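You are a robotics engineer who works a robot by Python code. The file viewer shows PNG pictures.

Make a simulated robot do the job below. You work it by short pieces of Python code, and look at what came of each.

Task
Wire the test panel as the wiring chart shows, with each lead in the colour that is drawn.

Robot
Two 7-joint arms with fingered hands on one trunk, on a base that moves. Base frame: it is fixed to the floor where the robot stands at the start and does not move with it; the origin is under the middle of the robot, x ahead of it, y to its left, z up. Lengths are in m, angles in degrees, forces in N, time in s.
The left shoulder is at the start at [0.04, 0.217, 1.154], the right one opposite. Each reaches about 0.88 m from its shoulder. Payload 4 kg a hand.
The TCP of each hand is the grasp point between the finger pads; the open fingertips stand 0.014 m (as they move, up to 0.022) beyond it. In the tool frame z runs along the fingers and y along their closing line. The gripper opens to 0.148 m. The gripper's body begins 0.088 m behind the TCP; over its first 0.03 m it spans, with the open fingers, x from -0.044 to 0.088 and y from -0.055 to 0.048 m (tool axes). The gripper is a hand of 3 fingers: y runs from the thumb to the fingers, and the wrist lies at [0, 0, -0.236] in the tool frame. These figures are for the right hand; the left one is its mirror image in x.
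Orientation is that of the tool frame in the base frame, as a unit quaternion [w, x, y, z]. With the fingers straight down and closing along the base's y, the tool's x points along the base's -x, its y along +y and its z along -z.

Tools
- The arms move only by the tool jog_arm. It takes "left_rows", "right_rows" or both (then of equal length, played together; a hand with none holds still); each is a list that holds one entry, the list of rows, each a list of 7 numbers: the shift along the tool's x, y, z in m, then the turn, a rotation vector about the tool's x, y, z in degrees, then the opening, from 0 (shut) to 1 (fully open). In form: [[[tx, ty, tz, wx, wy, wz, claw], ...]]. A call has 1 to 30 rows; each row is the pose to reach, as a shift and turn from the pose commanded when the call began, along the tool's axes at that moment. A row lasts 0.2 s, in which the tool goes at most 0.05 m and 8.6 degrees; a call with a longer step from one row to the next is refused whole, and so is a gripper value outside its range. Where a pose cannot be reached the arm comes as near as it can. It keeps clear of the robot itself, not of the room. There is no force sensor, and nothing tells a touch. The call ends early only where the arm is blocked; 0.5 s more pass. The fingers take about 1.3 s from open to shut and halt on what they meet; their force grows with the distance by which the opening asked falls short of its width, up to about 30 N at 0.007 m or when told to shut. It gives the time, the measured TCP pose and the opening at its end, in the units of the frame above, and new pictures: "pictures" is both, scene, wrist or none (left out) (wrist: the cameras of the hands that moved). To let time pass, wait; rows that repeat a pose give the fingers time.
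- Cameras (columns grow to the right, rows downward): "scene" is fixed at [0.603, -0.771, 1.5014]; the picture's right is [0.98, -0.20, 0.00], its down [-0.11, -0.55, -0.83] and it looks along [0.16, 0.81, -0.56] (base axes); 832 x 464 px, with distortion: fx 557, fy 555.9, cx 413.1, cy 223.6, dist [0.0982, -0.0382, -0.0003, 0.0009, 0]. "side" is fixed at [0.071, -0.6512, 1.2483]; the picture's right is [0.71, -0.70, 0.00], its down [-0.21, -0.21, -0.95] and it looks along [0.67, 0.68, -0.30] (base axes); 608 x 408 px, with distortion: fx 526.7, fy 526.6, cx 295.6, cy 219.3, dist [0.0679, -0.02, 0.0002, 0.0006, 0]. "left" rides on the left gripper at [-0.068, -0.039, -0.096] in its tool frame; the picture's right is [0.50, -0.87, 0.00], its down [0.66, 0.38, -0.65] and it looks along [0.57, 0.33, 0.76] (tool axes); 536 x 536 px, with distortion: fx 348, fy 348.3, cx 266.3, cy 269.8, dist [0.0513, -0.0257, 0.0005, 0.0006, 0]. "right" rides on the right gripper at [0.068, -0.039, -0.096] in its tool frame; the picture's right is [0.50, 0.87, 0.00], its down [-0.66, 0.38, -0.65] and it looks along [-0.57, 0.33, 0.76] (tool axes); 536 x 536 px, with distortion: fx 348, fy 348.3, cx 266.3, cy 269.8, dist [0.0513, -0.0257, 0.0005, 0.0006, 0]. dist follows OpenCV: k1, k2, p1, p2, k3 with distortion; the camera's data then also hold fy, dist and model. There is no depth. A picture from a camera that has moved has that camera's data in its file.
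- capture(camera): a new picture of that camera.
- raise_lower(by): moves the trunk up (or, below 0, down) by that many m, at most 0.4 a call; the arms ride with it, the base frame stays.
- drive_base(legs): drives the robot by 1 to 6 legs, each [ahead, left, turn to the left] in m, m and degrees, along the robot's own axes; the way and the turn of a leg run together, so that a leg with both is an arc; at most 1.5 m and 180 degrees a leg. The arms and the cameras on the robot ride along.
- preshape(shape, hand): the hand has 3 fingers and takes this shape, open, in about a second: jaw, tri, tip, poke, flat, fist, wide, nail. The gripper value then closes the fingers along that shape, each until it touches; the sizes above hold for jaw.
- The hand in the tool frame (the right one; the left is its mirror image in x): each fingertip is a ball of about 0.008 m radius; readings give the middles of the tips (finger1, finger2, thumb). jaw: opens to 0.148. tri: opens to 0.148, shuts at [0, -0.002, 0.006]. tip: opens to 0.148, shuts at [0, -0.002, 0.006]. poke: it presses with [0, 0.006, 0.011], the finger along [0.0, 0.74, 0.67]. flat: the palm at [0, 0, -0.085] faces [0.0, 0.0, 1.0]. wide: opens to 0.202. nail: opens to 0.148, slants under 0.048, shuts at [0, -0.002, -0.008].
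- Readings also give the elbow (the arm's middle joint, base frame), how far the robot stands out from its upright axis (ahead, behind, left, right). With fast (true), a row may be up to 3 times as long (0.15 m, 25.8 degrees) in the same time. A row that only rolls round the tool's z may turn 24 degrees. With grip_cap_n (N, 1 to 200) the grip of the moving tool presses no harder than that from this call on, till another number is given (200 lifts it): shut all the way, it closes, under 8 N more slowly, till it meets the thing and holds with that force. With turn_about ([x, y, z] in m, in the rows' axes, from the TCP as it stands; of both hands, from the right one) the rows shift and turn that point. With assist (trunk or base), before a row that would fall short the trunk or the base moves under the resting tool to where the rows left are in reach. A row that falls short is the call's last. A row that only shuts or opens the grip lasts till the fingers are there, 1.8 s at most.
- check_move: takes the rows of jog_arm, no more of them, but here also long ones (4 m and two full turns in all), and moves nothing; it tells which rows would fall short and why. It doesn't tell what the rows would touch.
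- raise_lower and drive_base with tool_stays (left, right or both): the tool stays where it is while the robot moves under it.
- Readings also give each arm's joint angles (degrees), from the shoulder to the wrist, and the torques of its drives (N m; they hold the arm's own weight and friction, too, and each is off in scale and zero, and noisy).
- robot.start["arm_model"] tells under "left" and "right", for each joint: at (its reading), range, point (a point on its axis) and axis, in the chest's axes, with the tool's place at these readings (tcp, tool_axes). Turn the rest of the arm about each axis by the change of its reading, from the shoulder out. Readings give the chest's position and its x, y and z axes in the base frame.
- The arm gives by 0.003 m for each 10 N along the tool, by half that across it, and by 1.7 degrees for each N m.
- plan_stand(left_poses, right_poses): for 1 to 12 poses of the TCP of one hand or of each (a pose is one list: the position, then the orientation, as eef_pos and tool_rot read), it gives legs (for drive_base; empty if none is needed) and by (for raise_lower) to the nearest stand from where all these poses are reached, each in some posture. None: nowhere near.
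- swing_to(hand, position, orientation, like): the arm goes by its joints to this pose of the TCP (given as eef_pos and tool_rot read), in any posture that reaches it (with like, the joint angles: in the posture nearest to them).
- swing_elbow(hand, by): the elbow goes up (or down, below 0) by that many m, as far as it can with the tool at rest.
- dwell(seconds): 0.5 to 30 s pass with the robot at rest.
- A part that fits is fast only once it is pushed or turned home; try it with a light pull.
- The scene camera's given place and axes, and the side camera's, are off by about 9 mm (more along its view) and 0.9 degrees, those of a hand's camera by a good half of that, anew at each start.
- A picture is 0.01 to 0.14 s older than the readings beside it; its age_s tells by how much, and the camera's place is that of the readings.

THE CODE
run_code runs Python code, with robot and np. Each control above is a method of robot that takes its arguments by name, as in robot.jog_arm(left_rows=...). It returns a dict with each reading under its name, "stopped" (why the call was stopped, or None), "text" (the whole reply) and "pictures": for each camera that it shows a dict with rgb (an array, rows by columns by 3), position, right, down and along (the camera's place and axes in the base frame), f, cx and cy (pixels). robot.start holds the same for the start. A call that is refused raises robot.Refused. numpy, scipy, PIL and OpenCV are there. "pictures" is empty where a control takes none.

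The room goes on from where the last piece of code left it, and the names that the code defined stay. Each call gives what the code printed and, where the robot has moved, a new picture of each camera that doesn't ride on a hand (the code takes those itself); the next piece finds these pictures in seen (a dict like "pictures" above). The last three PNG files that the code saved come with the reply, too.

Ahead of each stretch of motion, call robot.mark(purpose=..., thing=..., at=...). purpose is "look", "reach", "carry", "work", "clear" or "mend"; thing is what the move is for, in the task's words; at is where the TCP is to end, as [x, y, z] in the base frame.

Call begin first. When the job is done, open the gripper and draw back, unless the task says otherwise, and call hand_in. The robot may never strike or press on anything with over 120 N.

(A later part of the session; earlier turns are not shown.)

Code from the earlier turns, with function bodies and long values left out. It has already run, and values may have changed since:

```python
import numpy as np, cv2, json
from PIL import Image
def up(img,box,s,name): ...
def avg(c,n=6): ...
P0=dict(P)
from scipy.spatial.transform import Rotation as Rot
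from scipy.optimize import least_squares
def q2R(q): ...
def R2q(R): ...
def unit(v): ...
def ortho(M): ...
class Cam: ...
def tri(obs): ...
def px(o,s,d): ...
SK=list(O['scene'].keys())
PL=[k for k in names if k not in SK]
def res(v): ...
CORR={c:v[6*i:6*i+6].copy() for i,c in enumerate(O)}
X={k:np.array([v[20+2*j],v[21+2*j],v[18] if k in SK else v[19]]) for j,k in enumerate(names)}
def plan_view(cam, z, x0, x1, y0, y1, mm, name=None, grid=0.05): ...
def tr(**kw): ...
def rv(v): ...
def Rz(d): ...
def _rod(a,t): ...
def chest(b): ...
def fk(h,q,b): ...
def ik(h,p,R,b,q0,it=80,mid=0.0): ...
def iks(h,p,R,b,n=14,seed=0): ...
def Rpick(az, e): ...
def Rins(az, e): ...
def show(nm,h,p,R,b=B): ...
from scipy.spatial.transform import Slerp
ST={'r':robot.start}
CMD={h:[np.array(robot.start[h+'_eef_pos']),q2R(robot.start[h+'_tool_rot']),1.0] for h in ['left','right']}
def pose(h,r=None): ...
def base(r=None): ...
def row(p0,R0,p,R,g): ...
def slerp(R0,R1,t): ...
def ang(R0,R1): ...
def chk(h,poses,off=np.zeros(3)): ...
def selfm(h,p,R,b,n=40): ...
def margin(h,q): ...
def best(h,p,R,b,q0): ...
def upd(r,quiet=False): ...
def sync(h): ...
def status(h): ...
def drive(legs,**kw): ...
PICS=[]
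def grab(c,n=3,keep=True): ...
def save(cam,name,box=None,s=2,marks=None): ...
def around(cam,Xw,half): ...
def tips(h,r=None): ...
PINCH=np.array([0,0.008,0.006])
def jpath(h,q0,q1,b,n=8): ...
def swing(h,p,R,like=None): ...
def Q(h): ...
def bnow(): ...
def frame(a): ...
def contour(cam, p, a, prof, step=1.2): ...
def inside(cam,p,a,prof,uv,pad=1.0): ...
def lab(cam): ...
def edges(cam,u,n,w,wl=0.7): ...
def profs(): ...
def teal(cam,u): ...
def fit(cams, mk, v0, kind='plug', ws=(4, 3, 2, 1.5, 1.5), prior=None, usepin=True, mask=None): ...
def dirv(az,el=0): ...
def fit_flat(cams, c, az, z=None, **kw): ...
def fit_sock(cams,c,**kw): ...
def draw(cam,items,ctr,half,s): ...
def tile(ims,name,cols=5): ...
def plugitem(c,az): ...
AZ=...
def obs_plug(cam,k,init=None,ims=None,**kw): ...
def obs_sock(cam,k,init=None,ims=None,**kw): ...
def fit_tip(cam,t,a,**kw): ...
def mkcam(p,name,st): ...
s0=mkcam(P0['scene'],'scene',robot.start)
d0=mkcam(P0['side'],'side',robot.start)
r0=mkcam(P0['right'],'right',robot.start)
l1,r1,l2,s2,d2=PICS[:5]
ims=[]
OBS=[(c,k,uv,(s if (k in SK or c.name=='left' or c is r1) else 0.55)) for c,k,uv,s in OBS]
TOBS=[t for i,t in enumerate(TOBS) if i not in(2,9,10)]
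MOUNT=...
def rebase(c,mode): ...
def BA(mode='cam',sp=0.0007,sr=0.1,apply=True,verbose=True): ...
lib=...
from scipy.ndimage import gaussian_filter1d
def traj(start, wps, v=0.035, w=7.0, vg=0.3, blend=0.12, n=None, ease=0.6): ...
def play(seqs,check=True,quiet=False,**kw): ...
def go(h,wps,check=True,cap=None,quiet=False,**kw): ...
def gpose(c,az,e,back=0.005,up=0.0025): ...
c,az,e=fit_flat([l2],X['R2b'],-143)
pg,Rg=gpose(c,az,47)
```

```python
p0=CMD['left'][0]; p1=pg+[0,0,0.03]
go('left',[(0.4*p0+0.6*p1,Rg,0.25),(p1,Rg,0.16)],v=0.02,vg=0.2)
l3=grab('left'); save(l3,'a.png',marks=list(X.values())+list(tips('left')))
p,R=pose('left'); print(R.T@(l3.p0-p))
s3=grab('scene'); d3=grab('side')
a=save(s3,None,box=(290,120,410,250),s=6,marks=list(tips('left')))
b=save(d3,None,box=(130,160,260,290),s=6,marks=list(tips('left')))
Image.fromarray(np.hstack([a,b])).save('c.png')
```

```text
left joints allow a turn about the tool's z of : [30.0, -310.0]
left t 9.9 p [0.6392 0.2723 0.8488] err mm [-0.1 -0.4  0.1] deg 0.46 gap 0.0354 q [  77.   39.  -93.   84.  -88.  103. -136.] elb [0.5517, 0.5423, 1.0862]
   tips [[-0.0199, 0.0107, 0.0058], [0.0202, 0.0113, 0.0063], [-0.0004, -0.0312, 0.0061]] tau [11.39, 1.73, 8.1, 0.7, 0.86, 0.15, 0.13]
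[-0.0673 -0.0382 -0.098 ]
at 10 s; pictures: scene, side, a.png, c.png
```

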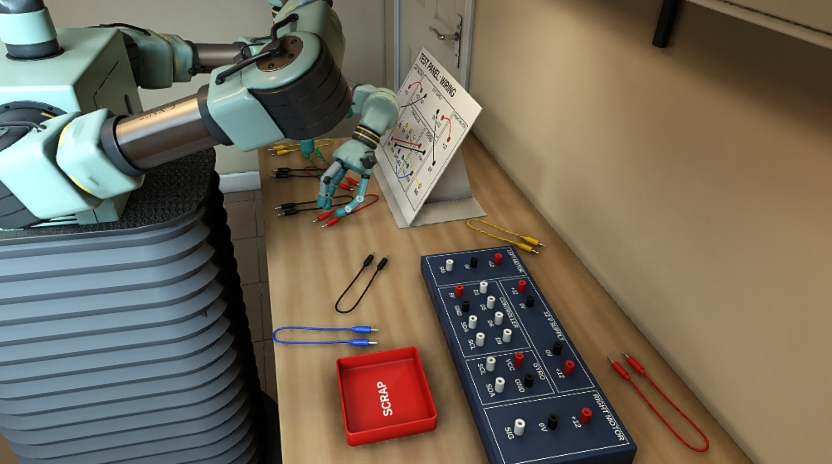

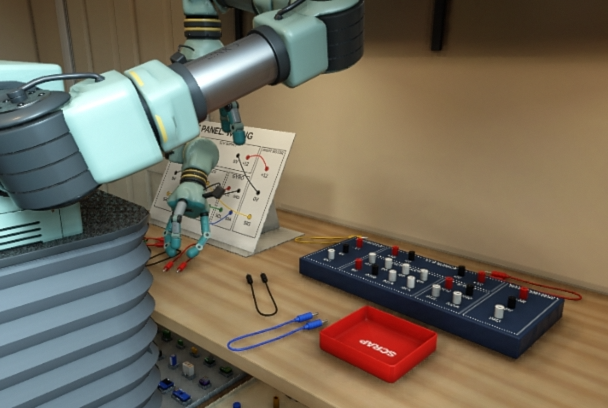

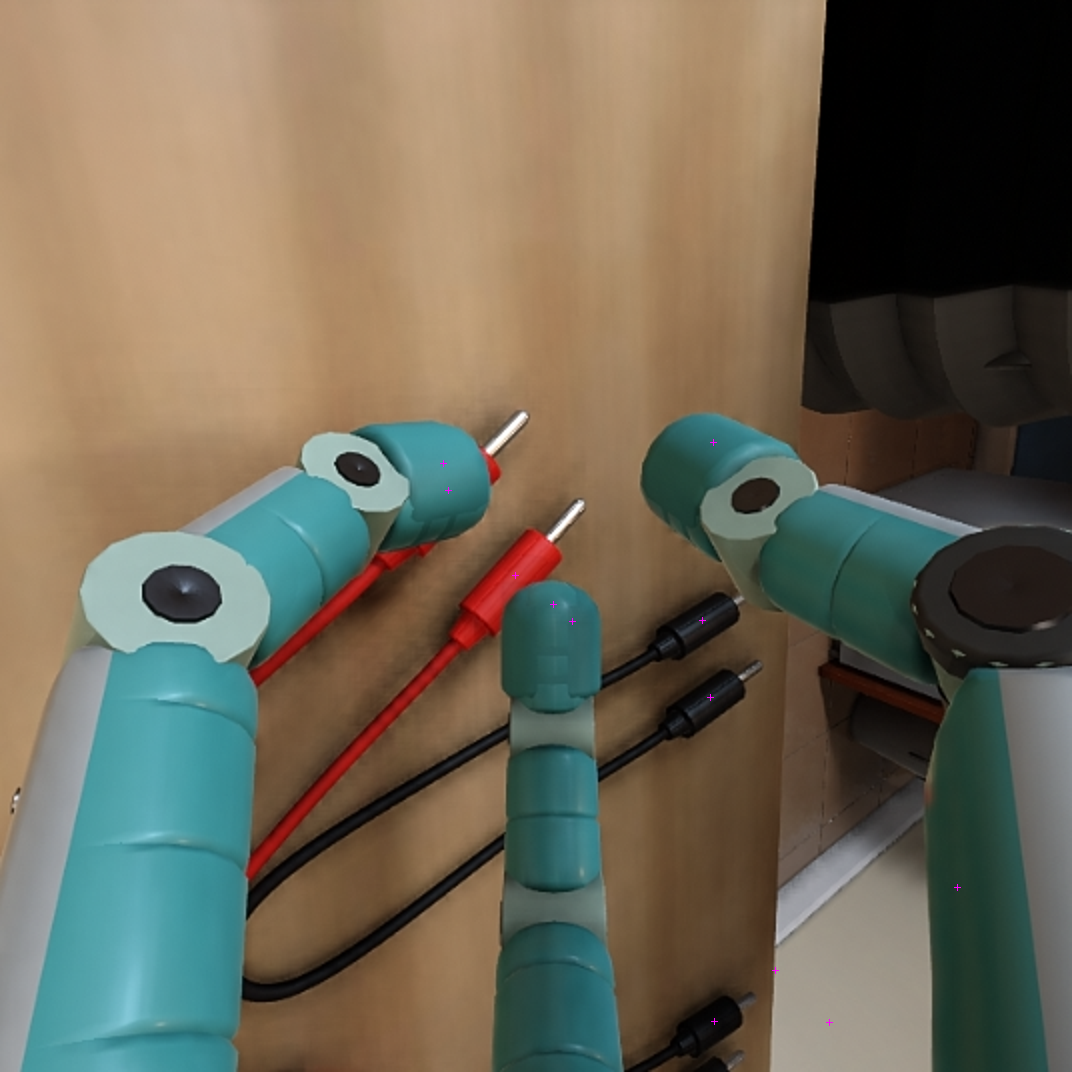

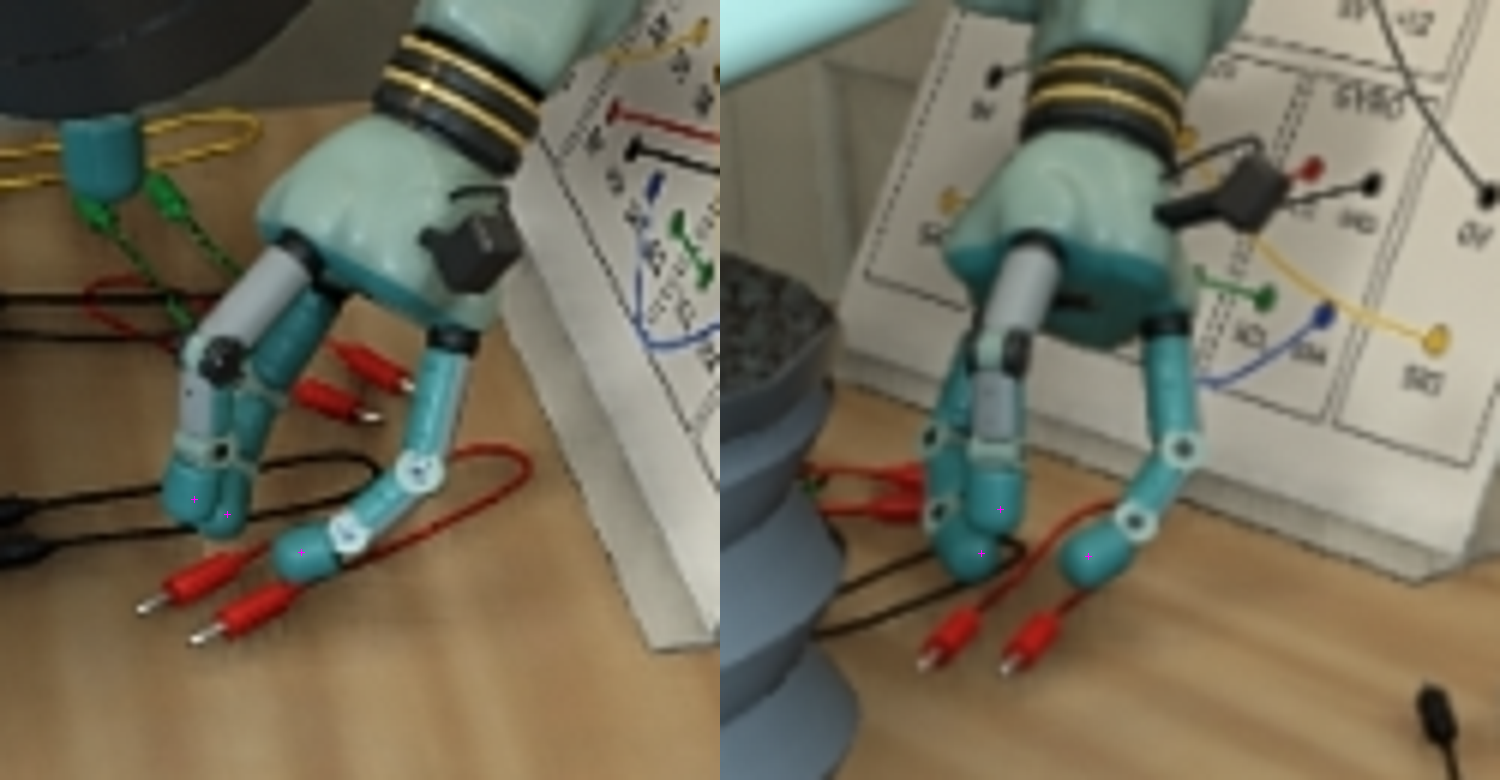

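```python
def tips_now(h):
    p0,R0,g=CMD[h]; t=robot.check_move(**{h+'_rows':[[[0,0,0,0,0,0,g]]]})
    k=[k for k in t if 'fingertips' in k][0]; return (np.array(t[k])-p0)@R0
print(tips_now('left'))
l3=grab('left'); save(l3,'a.png',box=(140,190,420,380),s=4.5,marks=list(CMD['left'][0]+tips_now('left')@CMD['left'][1].T))
print(ST['r']['text'])
```

```text
[[-0.0184  0.0103  0.0065]
 [ 0.018   0.0105  0.0063]
 [-0.0001 -0.0228  0.0059]]
t: 9.9
left_eef_pos: [0.6392, 0.2723, 0.8488]
left_tool_rot: [-0.163, 0.412, 0.833, -0.332]
left_finger_gap: 0.0354
left_shape: jaw
left_fingertips: [[-0.0199, 0.0107, 0.0058], [0.0202, 0.0113, 0.0063], [-0.0004, -0.0312, 0.0061]]
left_joint angles: [77.1, 39.2, -93.1, 83.9, -88.3, 103.1, -135.6]
left_joint torques: [11.39, 1.73, 8.1, 0.7, 0.86, 0.15, 0.13]
left_elbow: [0.5517, 0.5423, 1.0862]
right_eef_pos: [0.602, 0.0984, 1.1202]
right_tool_rot: [-0.001, -0.001, 1.0, -0.001]
right_finger_gap: 0.148
right_shape: jaw
right_fingertips: [[0.0705, 0.0408, 0.0054], [-0.0709, 0.0418, 0.0065], [0.0004, -0.0822, 0.0065]]
right_joint angles: [109.2, 16.3, -74.9, 106.7, -112.9, 130.0, 138.7]
right_joint torques: [16.58, -0.12, 7.97, -4.34, -0.01, -0.06, 0.11]
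right_elbow: [0.5987, -0.1713, 1.2823]
left joints allow a turn about the tool's z of: [30.0, -310.0]
trunk travel left (down, up): [-0.325, 0.181]
robot x, y, heading: [0.2195, 0.1212, 0.4]
stands out: [0.609, 0.276, 0.495, 0.352]
chest position: [0.2247, 0.1193, 1.1563]
chest axes: [[1.0, 0.0018, -0.0047], [-0.0019, 1.0, -0.0009], [0.0047, 0.0009, 1.0]]
at 10 s; pictures: scene, side, a.png
```

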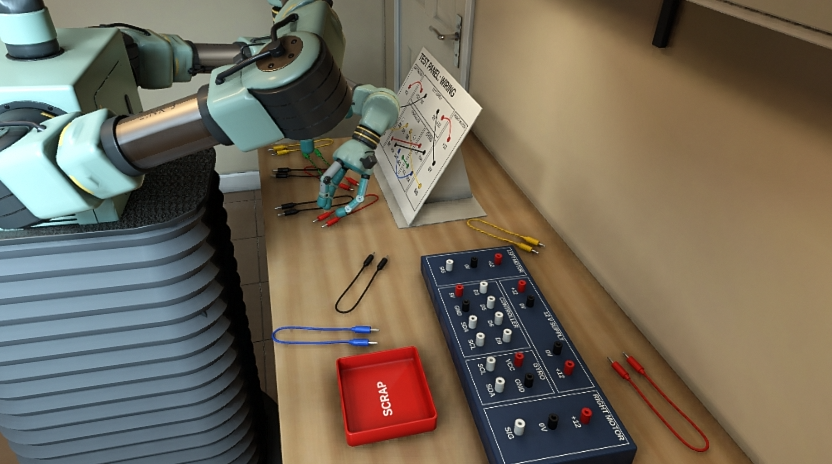

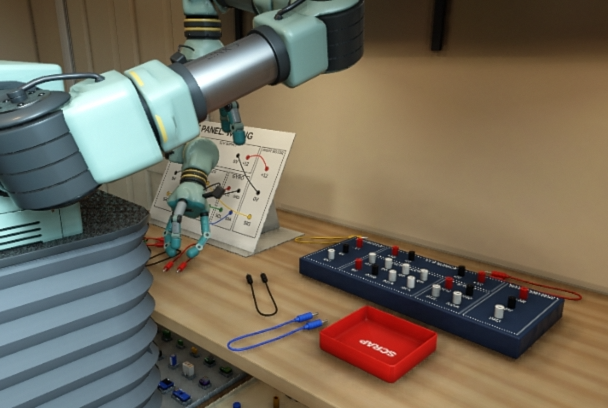

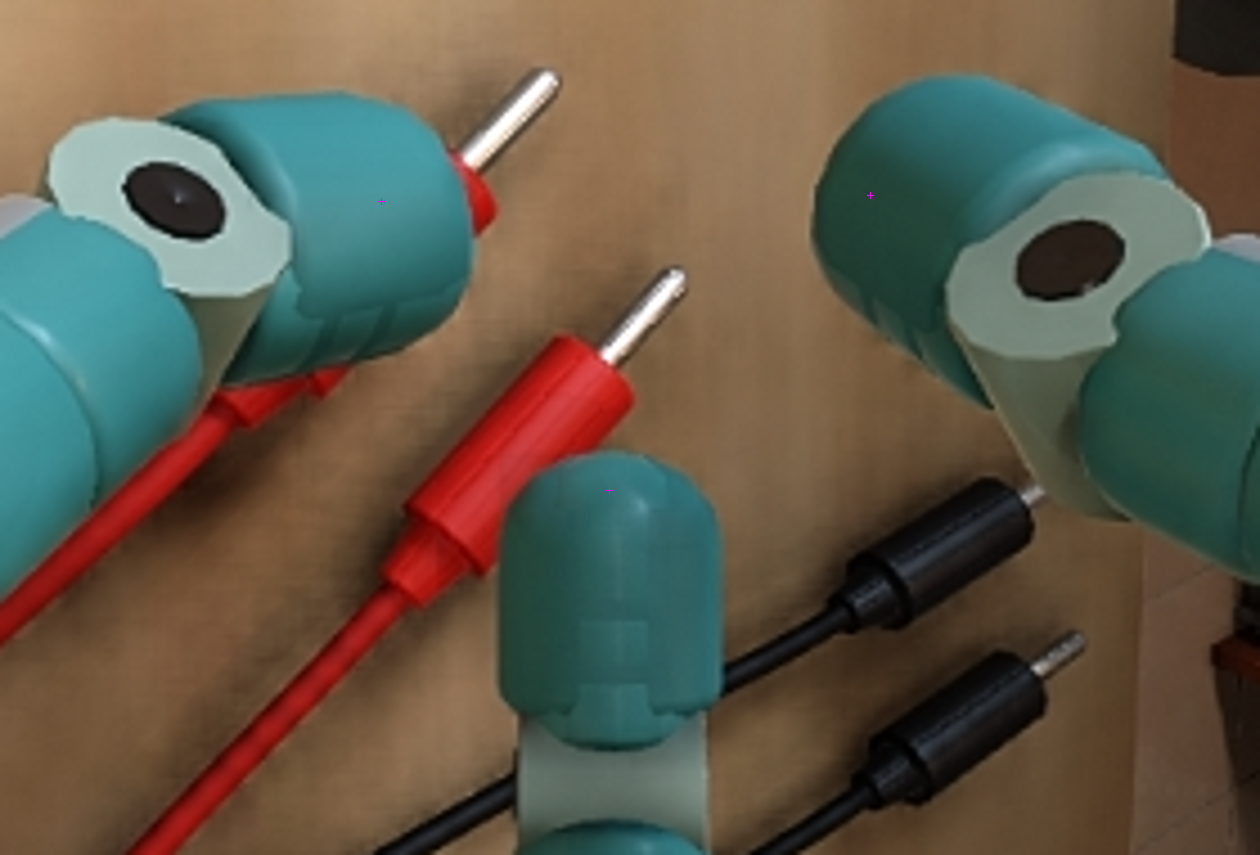

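```python
ims=[]
for k,uv in dict(R2a=(256,290),K2a=(351,311),K2b=(355,351)).items(): print(k,obs_plug(l3,k,uv,ims=ims,usepin=(k!='K2a')))
tile(ims,'a.png',3)
T0=TOBS
for TOBS in [[],T0]:
  for mode in ['cam','eef']:
    Y=BA(mode,apply=False); print(Y['R2a'],Y['R2b'],Y['L12'],Y['R12'])
```

```text
R2a (array([0.62  , 0.2962, 0.8064]), np.float64(-143.46682214356994), 0.19920042250018144)
K2a (array([0.549 , 0.3259, 0.8064]), np.float64(191.71665247702165), 0.2460352228422089)
K2b (array([0.5431, 0.355 , 0.8064]), np.float64(191.2612984083307), 0.20682752825051345)
cam cost 508.9 n 294 z [0.8611 0.8066] [0.0023 0.0023]
  scene [-1.   2.7  3. ] [ 0.17  0.31 -1.21] sd [3.3 3.2 3.6]
  side [ 0.5 -5.2 -3.6] [-0.36  0.09 -0.2 ] sd [3.1 2.9 3.2]
  left [-2.1 -4.9  1.4] [ 0.22  0.05 -0.25] sd [1.6 1.6 2.3]
  right [-0.3  1.4  1.1] [-0.27 -0.18  0.26] sd [2.  2.1 1.5]
   pic 7 right [-0.2 -0.1  0.2] [-0.03 -0.06  0.01]
   pic 1 right [ 0.2  0.2 -0.2] [0.   0.04 0.02]
   pic 0 left [-0.2  0.   0. ] [-0.   -0.05  0.05]
   pic 2 left [-0.4  0.4  0.4] [ 0.02 -0.   -0.04]
   pic 11 left [ 0.5 -0.6 -0.3] [ 0.01  0.05 -0.03]
[0.6181 0.2958 0.8066] [0.6362 0.2719 0.8066] [0.934  0.0243 0.8611] [ 0.9404 -0.331   0.8611]
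eef cost 508.5 n 294 z [0.8612 0.8069] [0.0023 0.0023]
  scene [-0.9  2.6  2.5] [ 0.17  0.27 -1.21] sd [3.3 3.2 3.6]
  side [ 0.8 -5.3 -4.4] [-0.38  0.05 -0.19] sd [3.1 2.9 3.2]
  left [-2.  -3.7  1.2] [ 0.18  0.14 -0.31] sd [1.6 1.6 2.3]
  right [-0.1  1.1  1.4] [-0.25 -0.2   0.23] sd [2.  2.1 1.6]
   pic 7 right [ 0.1 -0.2  0.4] [-0.01 -0.02 -0.04]
   pic 1 right [-0.1  0.3 -0.4] [-0.01  0.    0.07]
   pic 0 left [-0.2  0.   0.1] [-0.01 -0.04  0.04]
   pic 2 left [-0.3  0.2  0.3] [ 0.03  0.01 -0.05]
   pic 11 left [ 0.4 -0.4 -0.3] [-0.01  0.04 -0.03]
[0.6171 0.2953 0.8069] [0.6351 0.2714 0.8069] [0.9333 0.0241 0.8612] [ 0.9399 -0.3312  0.8612]
cam cost 512.8 n 310 z [0.8602 0.8061] [0.0012 0.0011]
  scene [-1.  2.  1.] [ 0.08  0.36 -1.01] sd [2.3 1.7 2.5]
  side [-1.  -5.4 -4.9] [-0.42  0.23 -0.12] sd [2.6 2.3 2.3]
  left [-2.7 -5.5  0.9] [ 0.27  0.03 -0.16] sd [1.2 1.5 1.2]
  right [-1.   0.9  1.2] [-0.27 -0.22  0.36] sd [1.5 1.4 1.2]
   pic 7 right [-0.1 -0.1  0.2] [-0.03 -0.05  0.02]
   pic 1 right [ 0.1  0.2 -0.1] [0.   0.02 0.02]
   pic 0 left [-0.1 -0.1 -0.1] [ 0.02 -0.04  0.05]
   pic 2 left [-0.5  0.5  0.4] [ 0.01 -0.01 -0.04]
   pic 11 left [ 0.5 -0.6 -0.3] [ 0.01  0.05 -0.03]
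[0.6188 0.2949 0.8061] [0.6368 0.271  0.8061] [0.9345 0.0226 0.8602] [ 0.9401 -0.333   0.8602]
eef cost 512.9 n 310 z [0.8604 0.8065] [0.0012 0.0011]
  scene [-0.4  2.1  0.9] [ 0.08  0.32 -0.99] sd [2.3 1.7 2.5]
  side [-0.4 -5.6 -5.1] [-0.43  0.21 -0.1 ] sd [2.6 2.3 2.3]
  left [-3.  -4.4  0.2] [ 0.26  0.11 -0.2 ] sd [1.2 1.5 1.2]
  right [-1.4  0.9  1.9] [-0.26 -0.24  0.34] sd [1.5 1.4 1.2]
   pic 7 right [ 0.1 -0.2  0.4] [-0.01 -0.01 -0.03]
   pic 1 right [-0.2  0.3 -0.3] [-0.02 -0.02  0.07]
   pic 0 left [-0.1 -0.2  0. ] [ 0.02 -0.03  0.05]
   pic 2 left [-0.4  0.4  0.3] [ 0.01  0.   -0.04]
   pic 11 left [ 0.3 -0.4 -0.3] [-0.01  0.04 -0.03]
[0.6183 0.2942 0.8065] [0.6363 0.2703 0.8065] [0.9342 0.0222 0.8604] [ 0.9399 -0.3334  0.8604]
at 10 s; pictures: a.png
```

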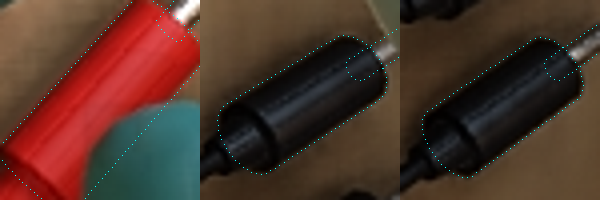

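```python
OBS=[(c,({'K2a':'K2b','K2b':'K2a'}.get(k,k) if c is l3 else k),uv,s) for c,k,uv,s in OBS]
for TOBS in [[],T0]:
  for mode in ['eef','cam']:
    Y=BA(mode,apply=False,verbose=(TOBS==[])); print(Y['R2a'],Y['R2b'],Y['L12'],Y['R12'])
BA('cam')
print(X['R2b'])
```

```text
eef cost 96.6 n 294 z [0.8611 0.8069] [0.0023 0.0023]
  scene [-1.1  3.   3. ] [ 0.17  0.29 -1.17] sd [3.2 3.2 3.6]
  side [ 0.5 -5.4 -3.9] [-0.39  0.08 -0.16] sd [3.1 2.9 3.2]
  left [-1.8 -3.1  1.3] [ 0.39  0.06 -0.22] sd [1.6 1.6 2.3]
  right [-0.5  1.4  1.7] [-0.22 -0.21  0.28] sd [2.  2.  1.5]
   pic 7 right [ 0.1 -0.2  0.4] [-0.02 -0.02 -0.04]
   pic 1 right [-0.1  0.3 -0.3] [-0.01 -0.    0.07]
   pic 0 left [-0.1  0.   0.1] [-0.01 -0.04  0.04]
   pic 2 left [-0.3  0.2 -0. ] [ 0.02  0.01 -0.05]
   pic 11 left [ 0.4 -0.4 -0.1] [ 0.03  0.03 -0.01]
[0.6173 0.295  0.8069] [0.6354 0.2711 0.8069] [0.9332 0.0237 0.8611] [ 0.9395 -0.3314  0.8611]
cam cost 96.9 n 294 z [0.8608 0.8064] [0.0023 0.0023]
  scene [-1.2  3.2  3.5] [ 0.18  0.33 -1.16] sd [3.2 3.2 3.6]
  side [ 0.2 -5.1 -3.2] [-0.38  0.12 -0.17] sd [3.1 2.9 3.2]
  left [-2.1 -4.4  1.4] [ 0.41  0.   -0.17] sd [1.6 1.6 2.3]
  right [-0.6  1.5  1.4] [-0.24 -0.19  0.31] sd [2.  2.  1.5]
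   pic 7 right [-0.1 -0.1  0.2] [-0.04 -0.06  0.01]
   pic 1 right [ 0.1  0.2 -0.1] [0.01 0.03 0.03]
   pic 0 left [-0.2  0.   0. ] [-0.01 -0.05  0.04]
   pic 2 left [-0.4  0.4  0.2] [ 0.   -0.01 -0.05]
   pic 11 left [ 0.5 -0.7 -0.2] [ 0.05  0.06 -0.02]
[0.6184 0.2955 0.8064] [0.6365 0.2716 0.8064] [0.934  0.0238 0.8608] [ 0.94   -0.3313  0.8608]
[0.6183 0.2941 0.8065] [0.6363 0.2702 0.8065] [0.934  0.0221 0.8603] [ 0.9396 -0.3334  0.8603]
[0.6187 0.2949 0.8061] [0.6368 0.2709 0.8061] [0.9343 0.0225 0.8602] [ 0.9398 -0.3331  0.8602]
cam cost 100.4 n 310 z [0.8602 0.8061] [0.0012 0.0011]
  scene [-1.3  2.1  1.3] [ 0.08  0.37 -0.99] sd [2.3 1.7 2.5]
  side [-1.4 -5.4 -4.7] [-0.42  0.25 -0.11] sd [2.6 2.3 2.3]
  left [-2.5 -4.9  1.1] [ 0.44 -0.02 -0.09] sd [1.2 1.4 1.2]
  right [-1.   1.   1.3] [-0.24 -0.23  0.38] sd [1.5 1.4 1.2]
   pic 7 right [-0.1 -0.1  0.2] [-0.03 -0.05  0.02]
   pic 1 right [ 0.   0.2 -0.1] [0.01 0.02 0.02]
   pic 0 left [-0.1 -0.  -0. ] [ 0.   -0.04  0.05]
   pic 2 left [-0.5  0.5  0.3] [-0.   -0.02 -0.04]
   pic 11 left [ 0.5 -0.7 -0.2] [ 0.05  0.06 -0.02]
[0.6368 0.2709 0.8061]
at 10 s; pictures: none, as the robot has not moved
```

```python
pg,Rg=gpose(X['R2b'],-143,47,back=0.004,up=0.0035)
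go('left',[(pg,Rg,0.16)],v=0.009)
l4=grab('left'); save(l4,'a.png',box=(140,150,420,380),s=4,marks=list(tips('left')))
s3=grab('scene'); d3=grab('side')
a=save(s3,None,box=(300,170,380,250),s=8,marks=list(tips('left')))
b=save(d3,None,box=(145,215,225,295),s=8,marks=list(tips('left')))
Image.fromarray(np.hstack([a,b])).save('c.png')
print(tips('left'))
```

```text
left joints allow a turn about the tool's z of : [30.0, -310.0]
left t 11.6 p [0.6398 0.2729 0.8227] err mm [1.3 0.7 3.2] deg 0.37 gap 0.0239 q [  75.   38.  -94.   81.  -89.  102. -137.] elb [0.5545, 0.5368, 1.0745]
   tips [[-0.017, 0.0109, 0.0062], [0.0146, 0.0053, 0.0042], [-0.0002, -0.0198, 0.0062]] tau [9.38, 0.33, 4.41, 0.69, -0.27, -0.22, 0.07]
[[0.653  0.2616 0.8106]
 [0.6318 0.2852 0.8161]
 [0.625  0.2615 0.8316]]
at 12 s; pictures: scene, side, a.png, c.png
```

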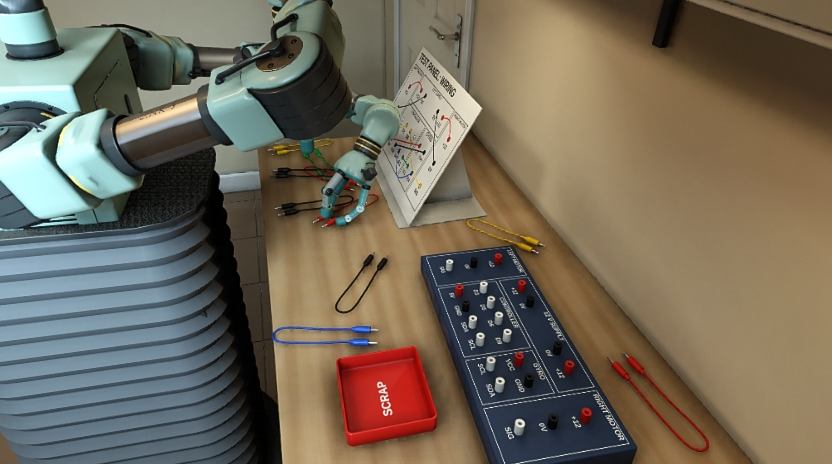

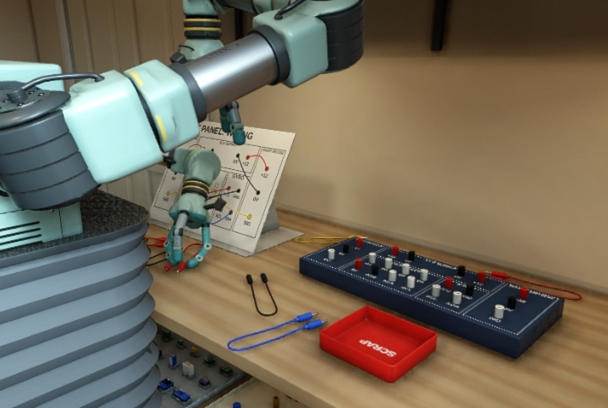

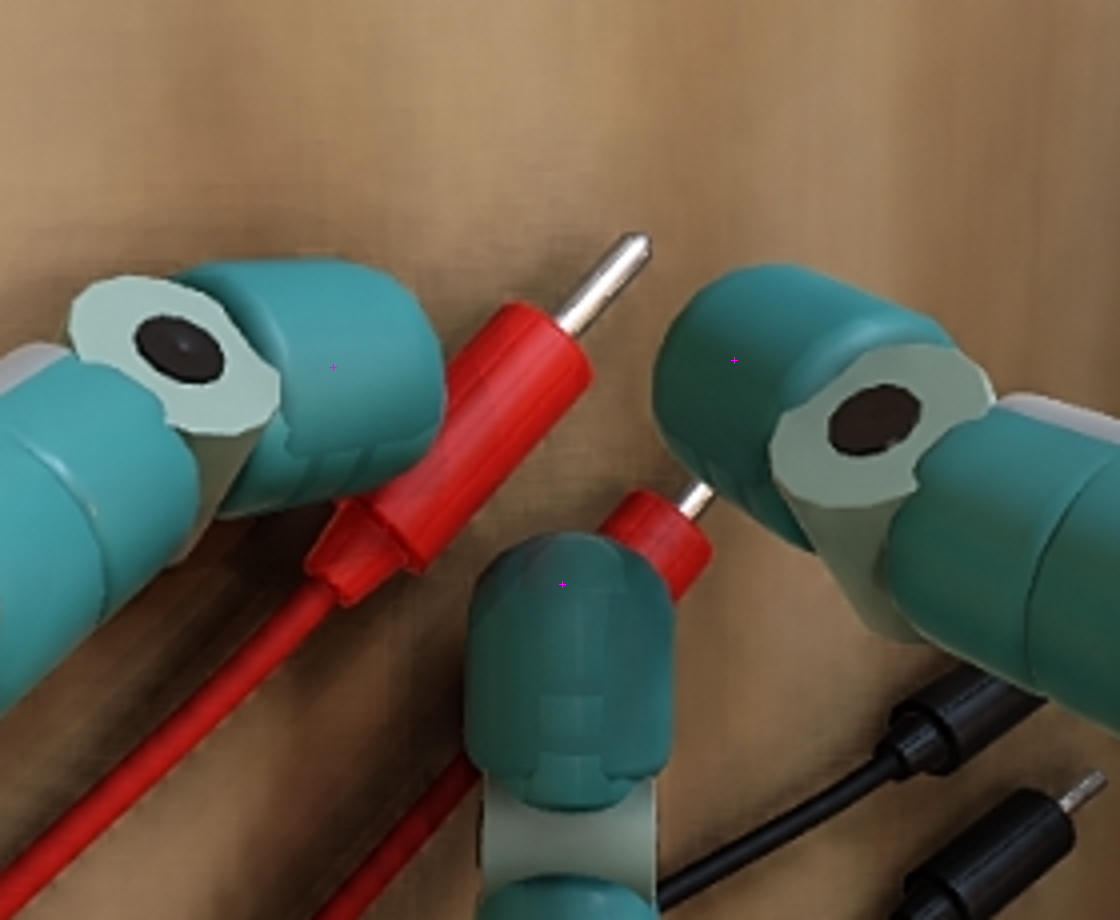

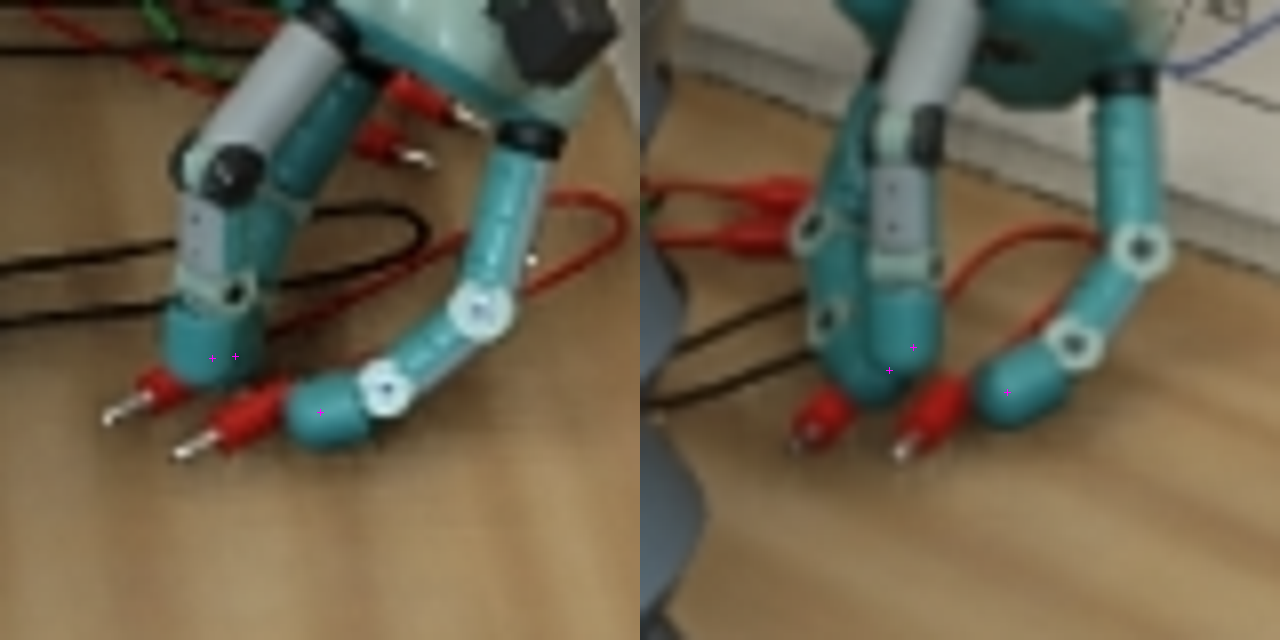

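```python
lat=np.array([-0.602,0.799,0])
robot.mark(purpose='mend',thing='red lead',at=[float(v) for v in pg-0.008*lat])
go('left',[(pg-0.008*lat,Rg,0.16)],v=0.004)
def look(h,ctr=None,half=40,zs=7,box=(130,130,430,390),s=3.2):
    c=grab(h); ctr=pose(h)[0] if ctr is None else ctr
    a=save(c,None,box=box,s=s,marks=list(tips(h))); s_=grab('scene'); d_=grab('side'); z=a.shape[0]/2/(2*half)
    b=save(s_,None,box=around(s_,ctr,half),s=z); d=save(d_,None,box=around(d_,ctr,half),s=z)
    T=np.zeros((a.shape[0],a.shape[1]+b.shape[1],3),np.uint8); T[:,:a.shape[1]]=a; T[:b.shape[0],a.shape[1]:]=b; T[b.shape[0]:2*b.shape[0],a.shape[1]:]=d
    Image.fromarray(T).save('a.png'); return c,s_,d_
l5,s5,d5=look('left'); print(tips('left'))
```

```text
left joints allow a turn about the tool's z of : [30.0, -310.0]
left t 12.9 p [0.6432 0.2656 0.822 ] err mm [-0.2 -0.2  2.5] deg 0.29 gap 0.0239 q [  75.   36.  -94.   80.  -89.  102. -137.] elb [0.5594, 0.5294, 1.0756]
   tips [[-0.017, 0.0109, 0.0062], [0.0174, 0.0118, 0.0066], [-0.0002, -0.0198, 0.0062]] tau [9.7, 1.98, 5.49, 0.5, -0.21, -0.15, 0.02]
[[0.6564 0.2543 0.81  ]
 [0.636  0.2821 0.8092]
 [0.6284 0.2542 0.8309]]
at 13 s; pictures: scene, side, a.png
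```

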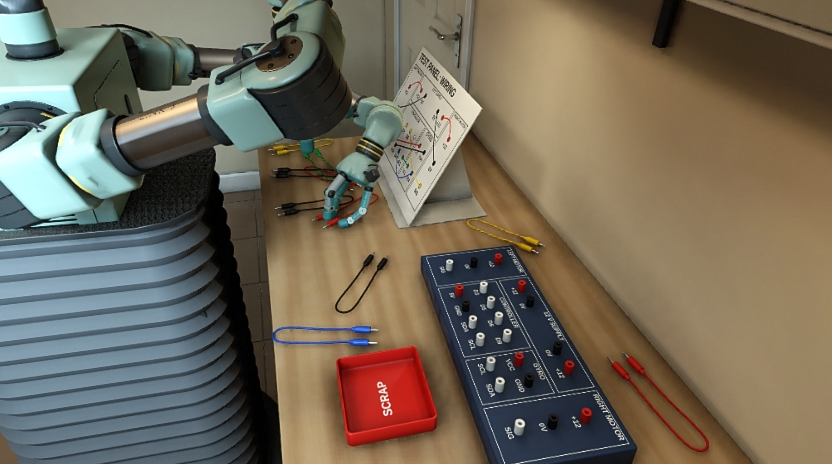

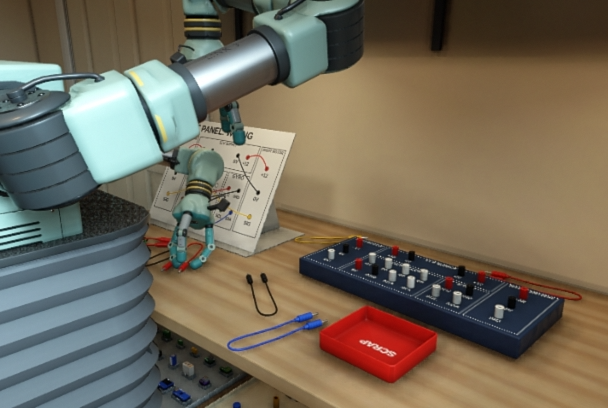

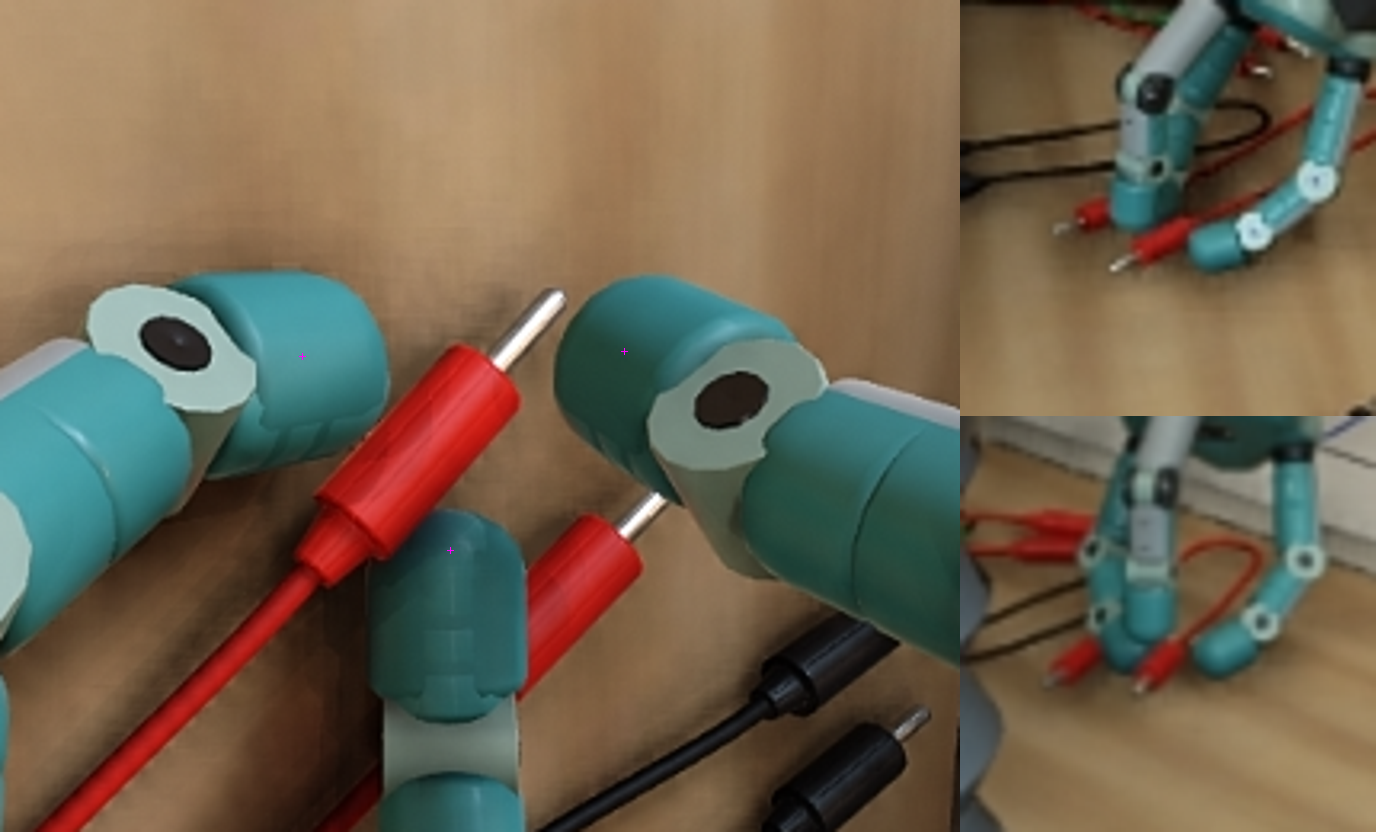

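```python
robot.mark(purpose='reach',thing='red lead',at=[float(v) for v in CMD['left'][0]])
p,R,g=CMD['left']
play({'left':[(p,R,0.0)]},check=False,grip_cap_n=12)
l6,s6,d6=look('left'); print(tips('left')); print(tips_now('left'))
```

```text
left joints allow a turn about the tool's z of : [30.0, -310.0]
left t 14.8 p [0.6428 0.2652 0.8184] err mm [-0.6 -0.6 -1.1] deg 0.18 gap 0.0031 q [  75.   37.  -94.   80.  -89.  102. -137.] elb [0.5571, 0.5317, 1.0696]
   tips [[-0.0099, 0.0048, 0.0058], [0.0114, 0.0035, 0.0044], [-0.0003, -0.0037, 0.0039]] tau [11.81, 1.37, 7.7, 0.68, 0.86, 0.18, 0.13]
[[0.6484 0.257  0.8109]
 [0.6356 0.2741 0.8128]
 [0.6387 0.2617 0.8181]]
[[-0.009   0.0037  0.0054]
 [ 0.0102  0.0026  0.0051]
 [ 0.0004 -0.0035  0.0039]]
at 15 s; pictures: scene, side, a.png
```

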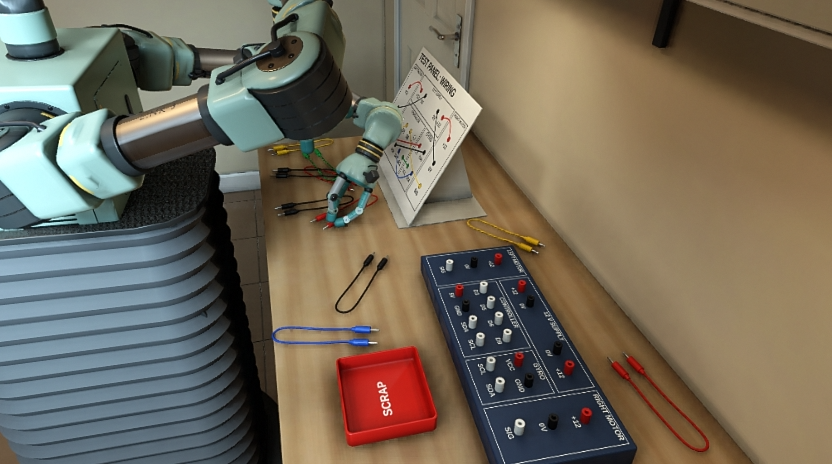

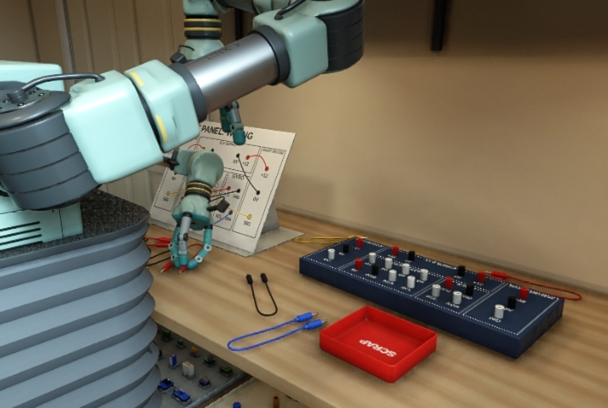

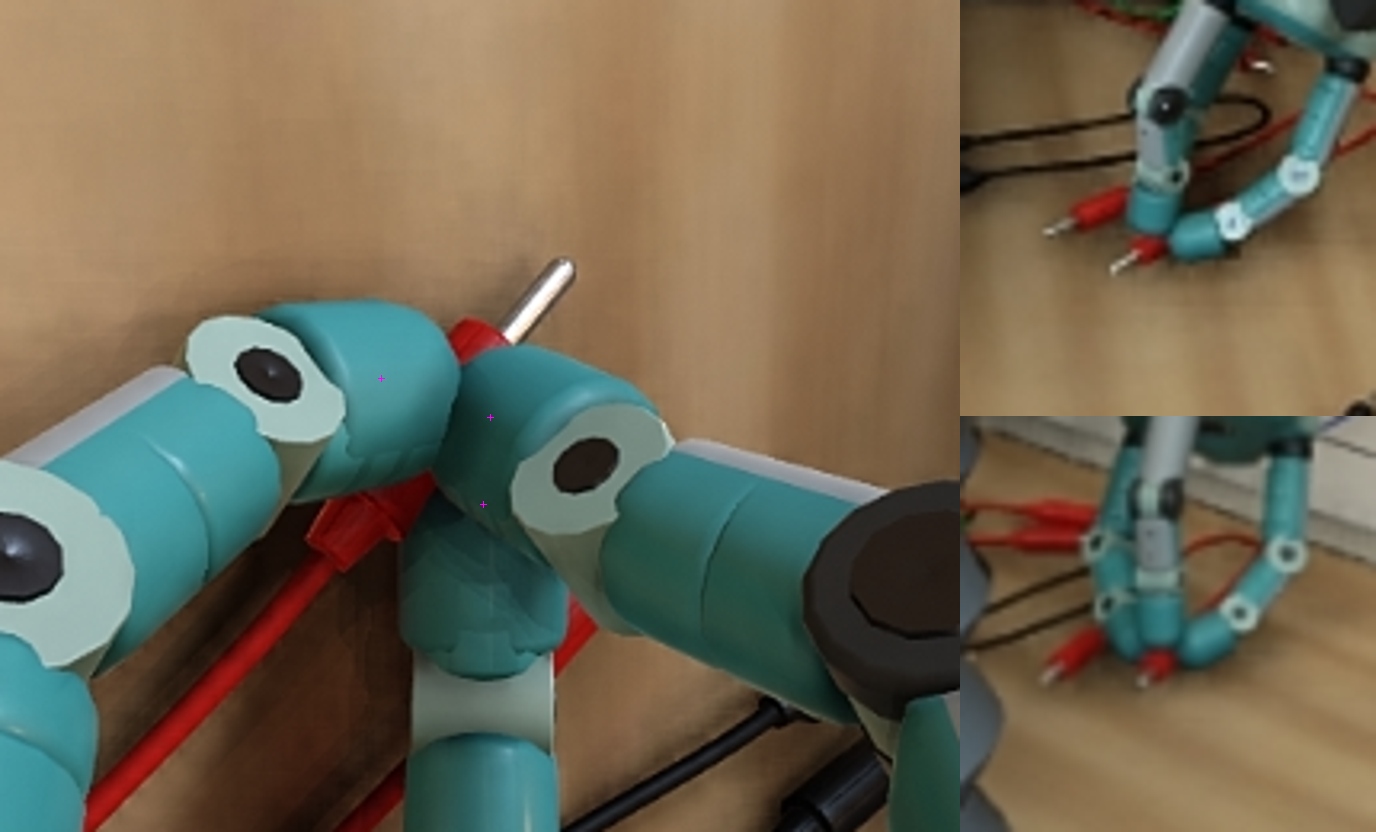

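```python
robot.mark(purpose='carry',thing='red lead',at=[0.934,0.022,0.88])
p,R,g=CMD['left']
go('left',[(p+[0,0,0.02],R,0.0)],v=0.008)
l7,s7,d7=look('left'); print(tips('left'))
```

```text
left joints allow a turn about the tool's z of : [30.0, -310.0]
left t 16.1 p [0.6432 0.2646 0.8381] err mm [-0.2 -1.2 -1.4] deg 0.13 gap 0.0025 q [  76.   37.  -94.   82.  -89.  103. -136.] elb [0.5572, 0.5339, 1.0827]
   tips [[-0.0086, 0.0046, 0.0053], [0.0097, 0.0031, 0.0053], [-0.0002, -0.0024, 0.0041]] tau [12.47, 1.66, 8.04, 0.88, 0.96, 0.25, 0.07]
[[0.6482 0.2576 0.8311]
 [0.6363 0.2716 0.8321]
 [0.6397 0.2617 0.8367]]
at 16 s; pictures: scene, side, a.png
```

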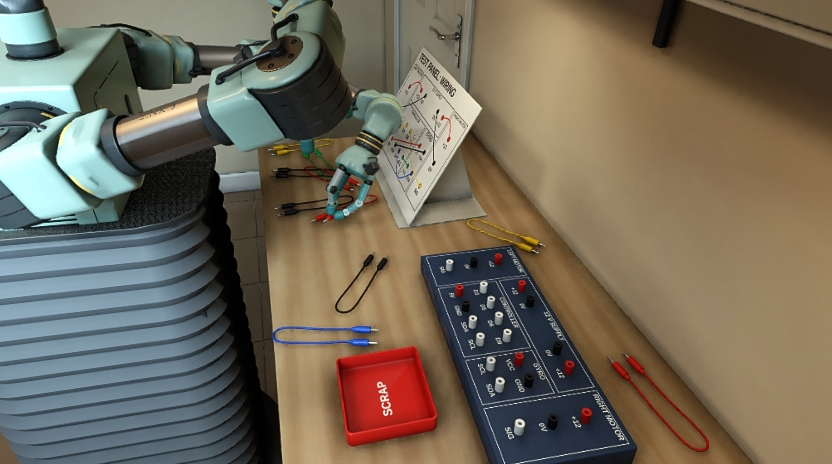

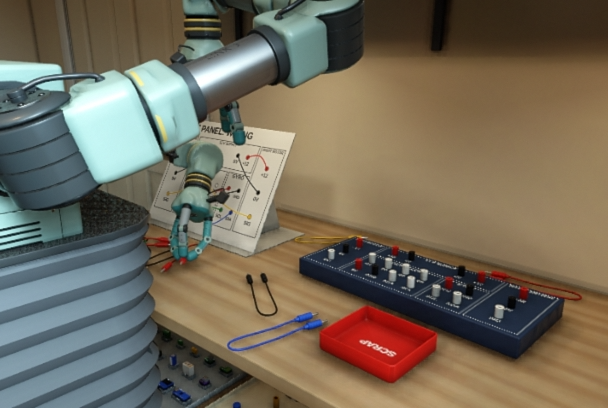

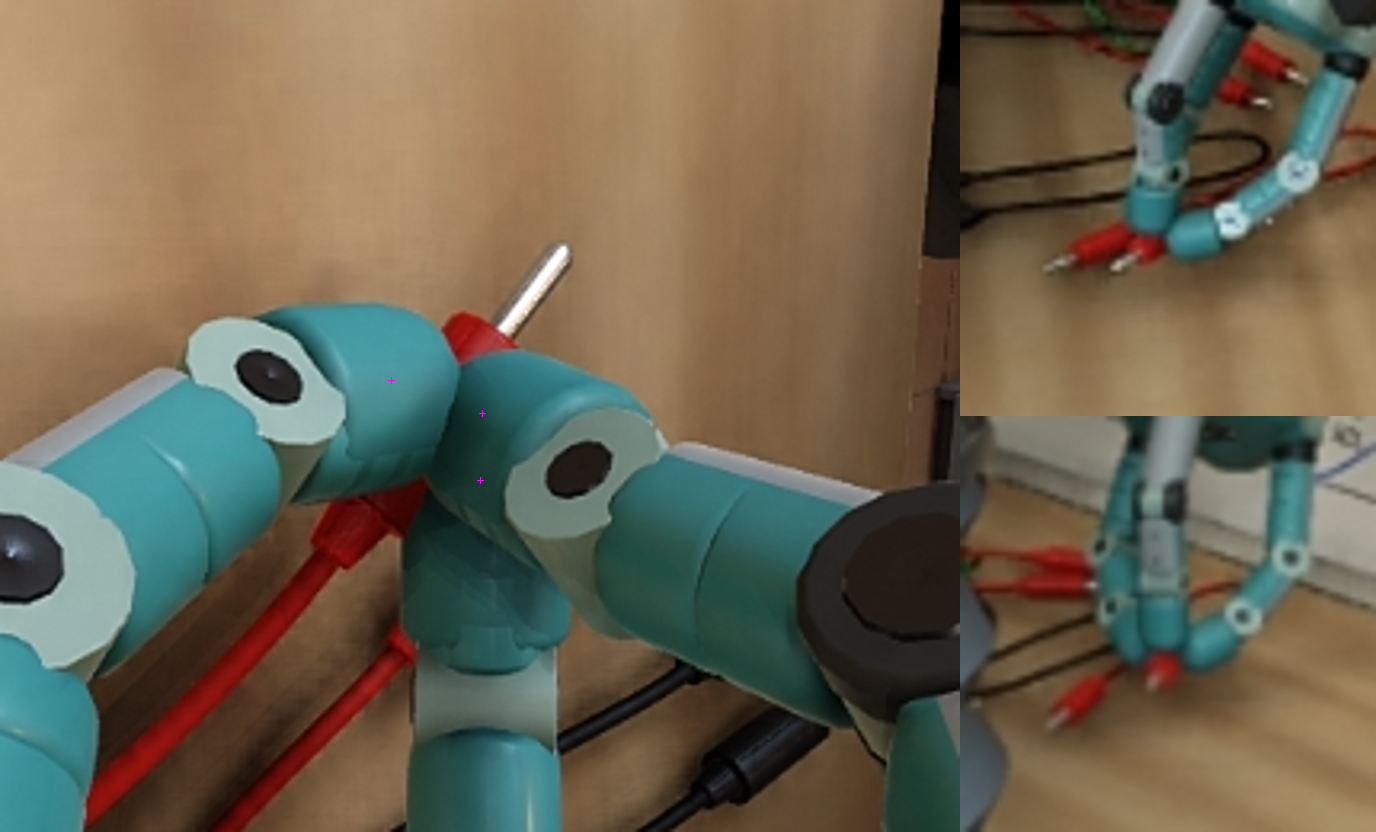

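```python
lib=r'''
def fit_free(cams,p0,a0,sp=0.01,sa=0.3,**kw):
    F=frame(a0)
    mk=lambda v:(p0+v[:3],unit(a0+F[:,0]*v[3]*50+F[:,1]*v[4]*50))
    v,e=fit(cams,mk,np.zeros(5),prior=lambda v:np.r_[v[:3]/sp,v[3:]*50/sa],**kw); return (*mk(v),e)
def intool(h,p,a,st=None):
    t,R=pose(h,st); return R.T@(p-t),R.T@a
'''
exec(lib); open('lib10.py','w').write(lib)
ims=[]
for cams,dz in [((l5,s5,d5),0),((l6,s6,d6),0),((l7,s7,d7),0.0195)]:
    a0=dirv(-143); p0=X['R2b']+a0*0.013+[0,0,dz]-0.003*lat
    p,a,e=fit_free(cams,p0,a0,ws=(8,6,4,3,2,1.5,1.5)); pt,at=intool('left',p,a,cams[0].st)
    print(p,a,round(e,2),'tool',pt,at,'angle',np.degrees(np.arccos(at[2])))
    ims.append(draw(cams[0],[('plug',p,a)],p-a*.008,70,3.5))
tile(ims,'a.png',3)
```

```text
[0.6273 0.2619 0.805 ] [-0.8216 -0.5684 -0.0429] 0.14 tool [0.0066 0.0006 0.0226] [ 0.0392 -0.7023  0.7108] angle 44.70210155725652
[0.6301 0.2626 0.806 ] [-0.315  -0.7083  0.6318] 0.3 tool [ 0.0055 -0.0001  0.0171] [-0.3755 -0.9268  0.0008] angle 89.95406398779595
[0.6287 0.2624 0.823 ] [-0.3072 -0.733   0.6069] 0.28 tool [0.0069 0.0008 0.0198] [-0.3994 -0.9165  0.0225] angle 88.71329545637583
at 16 s; pictures: a.png
```

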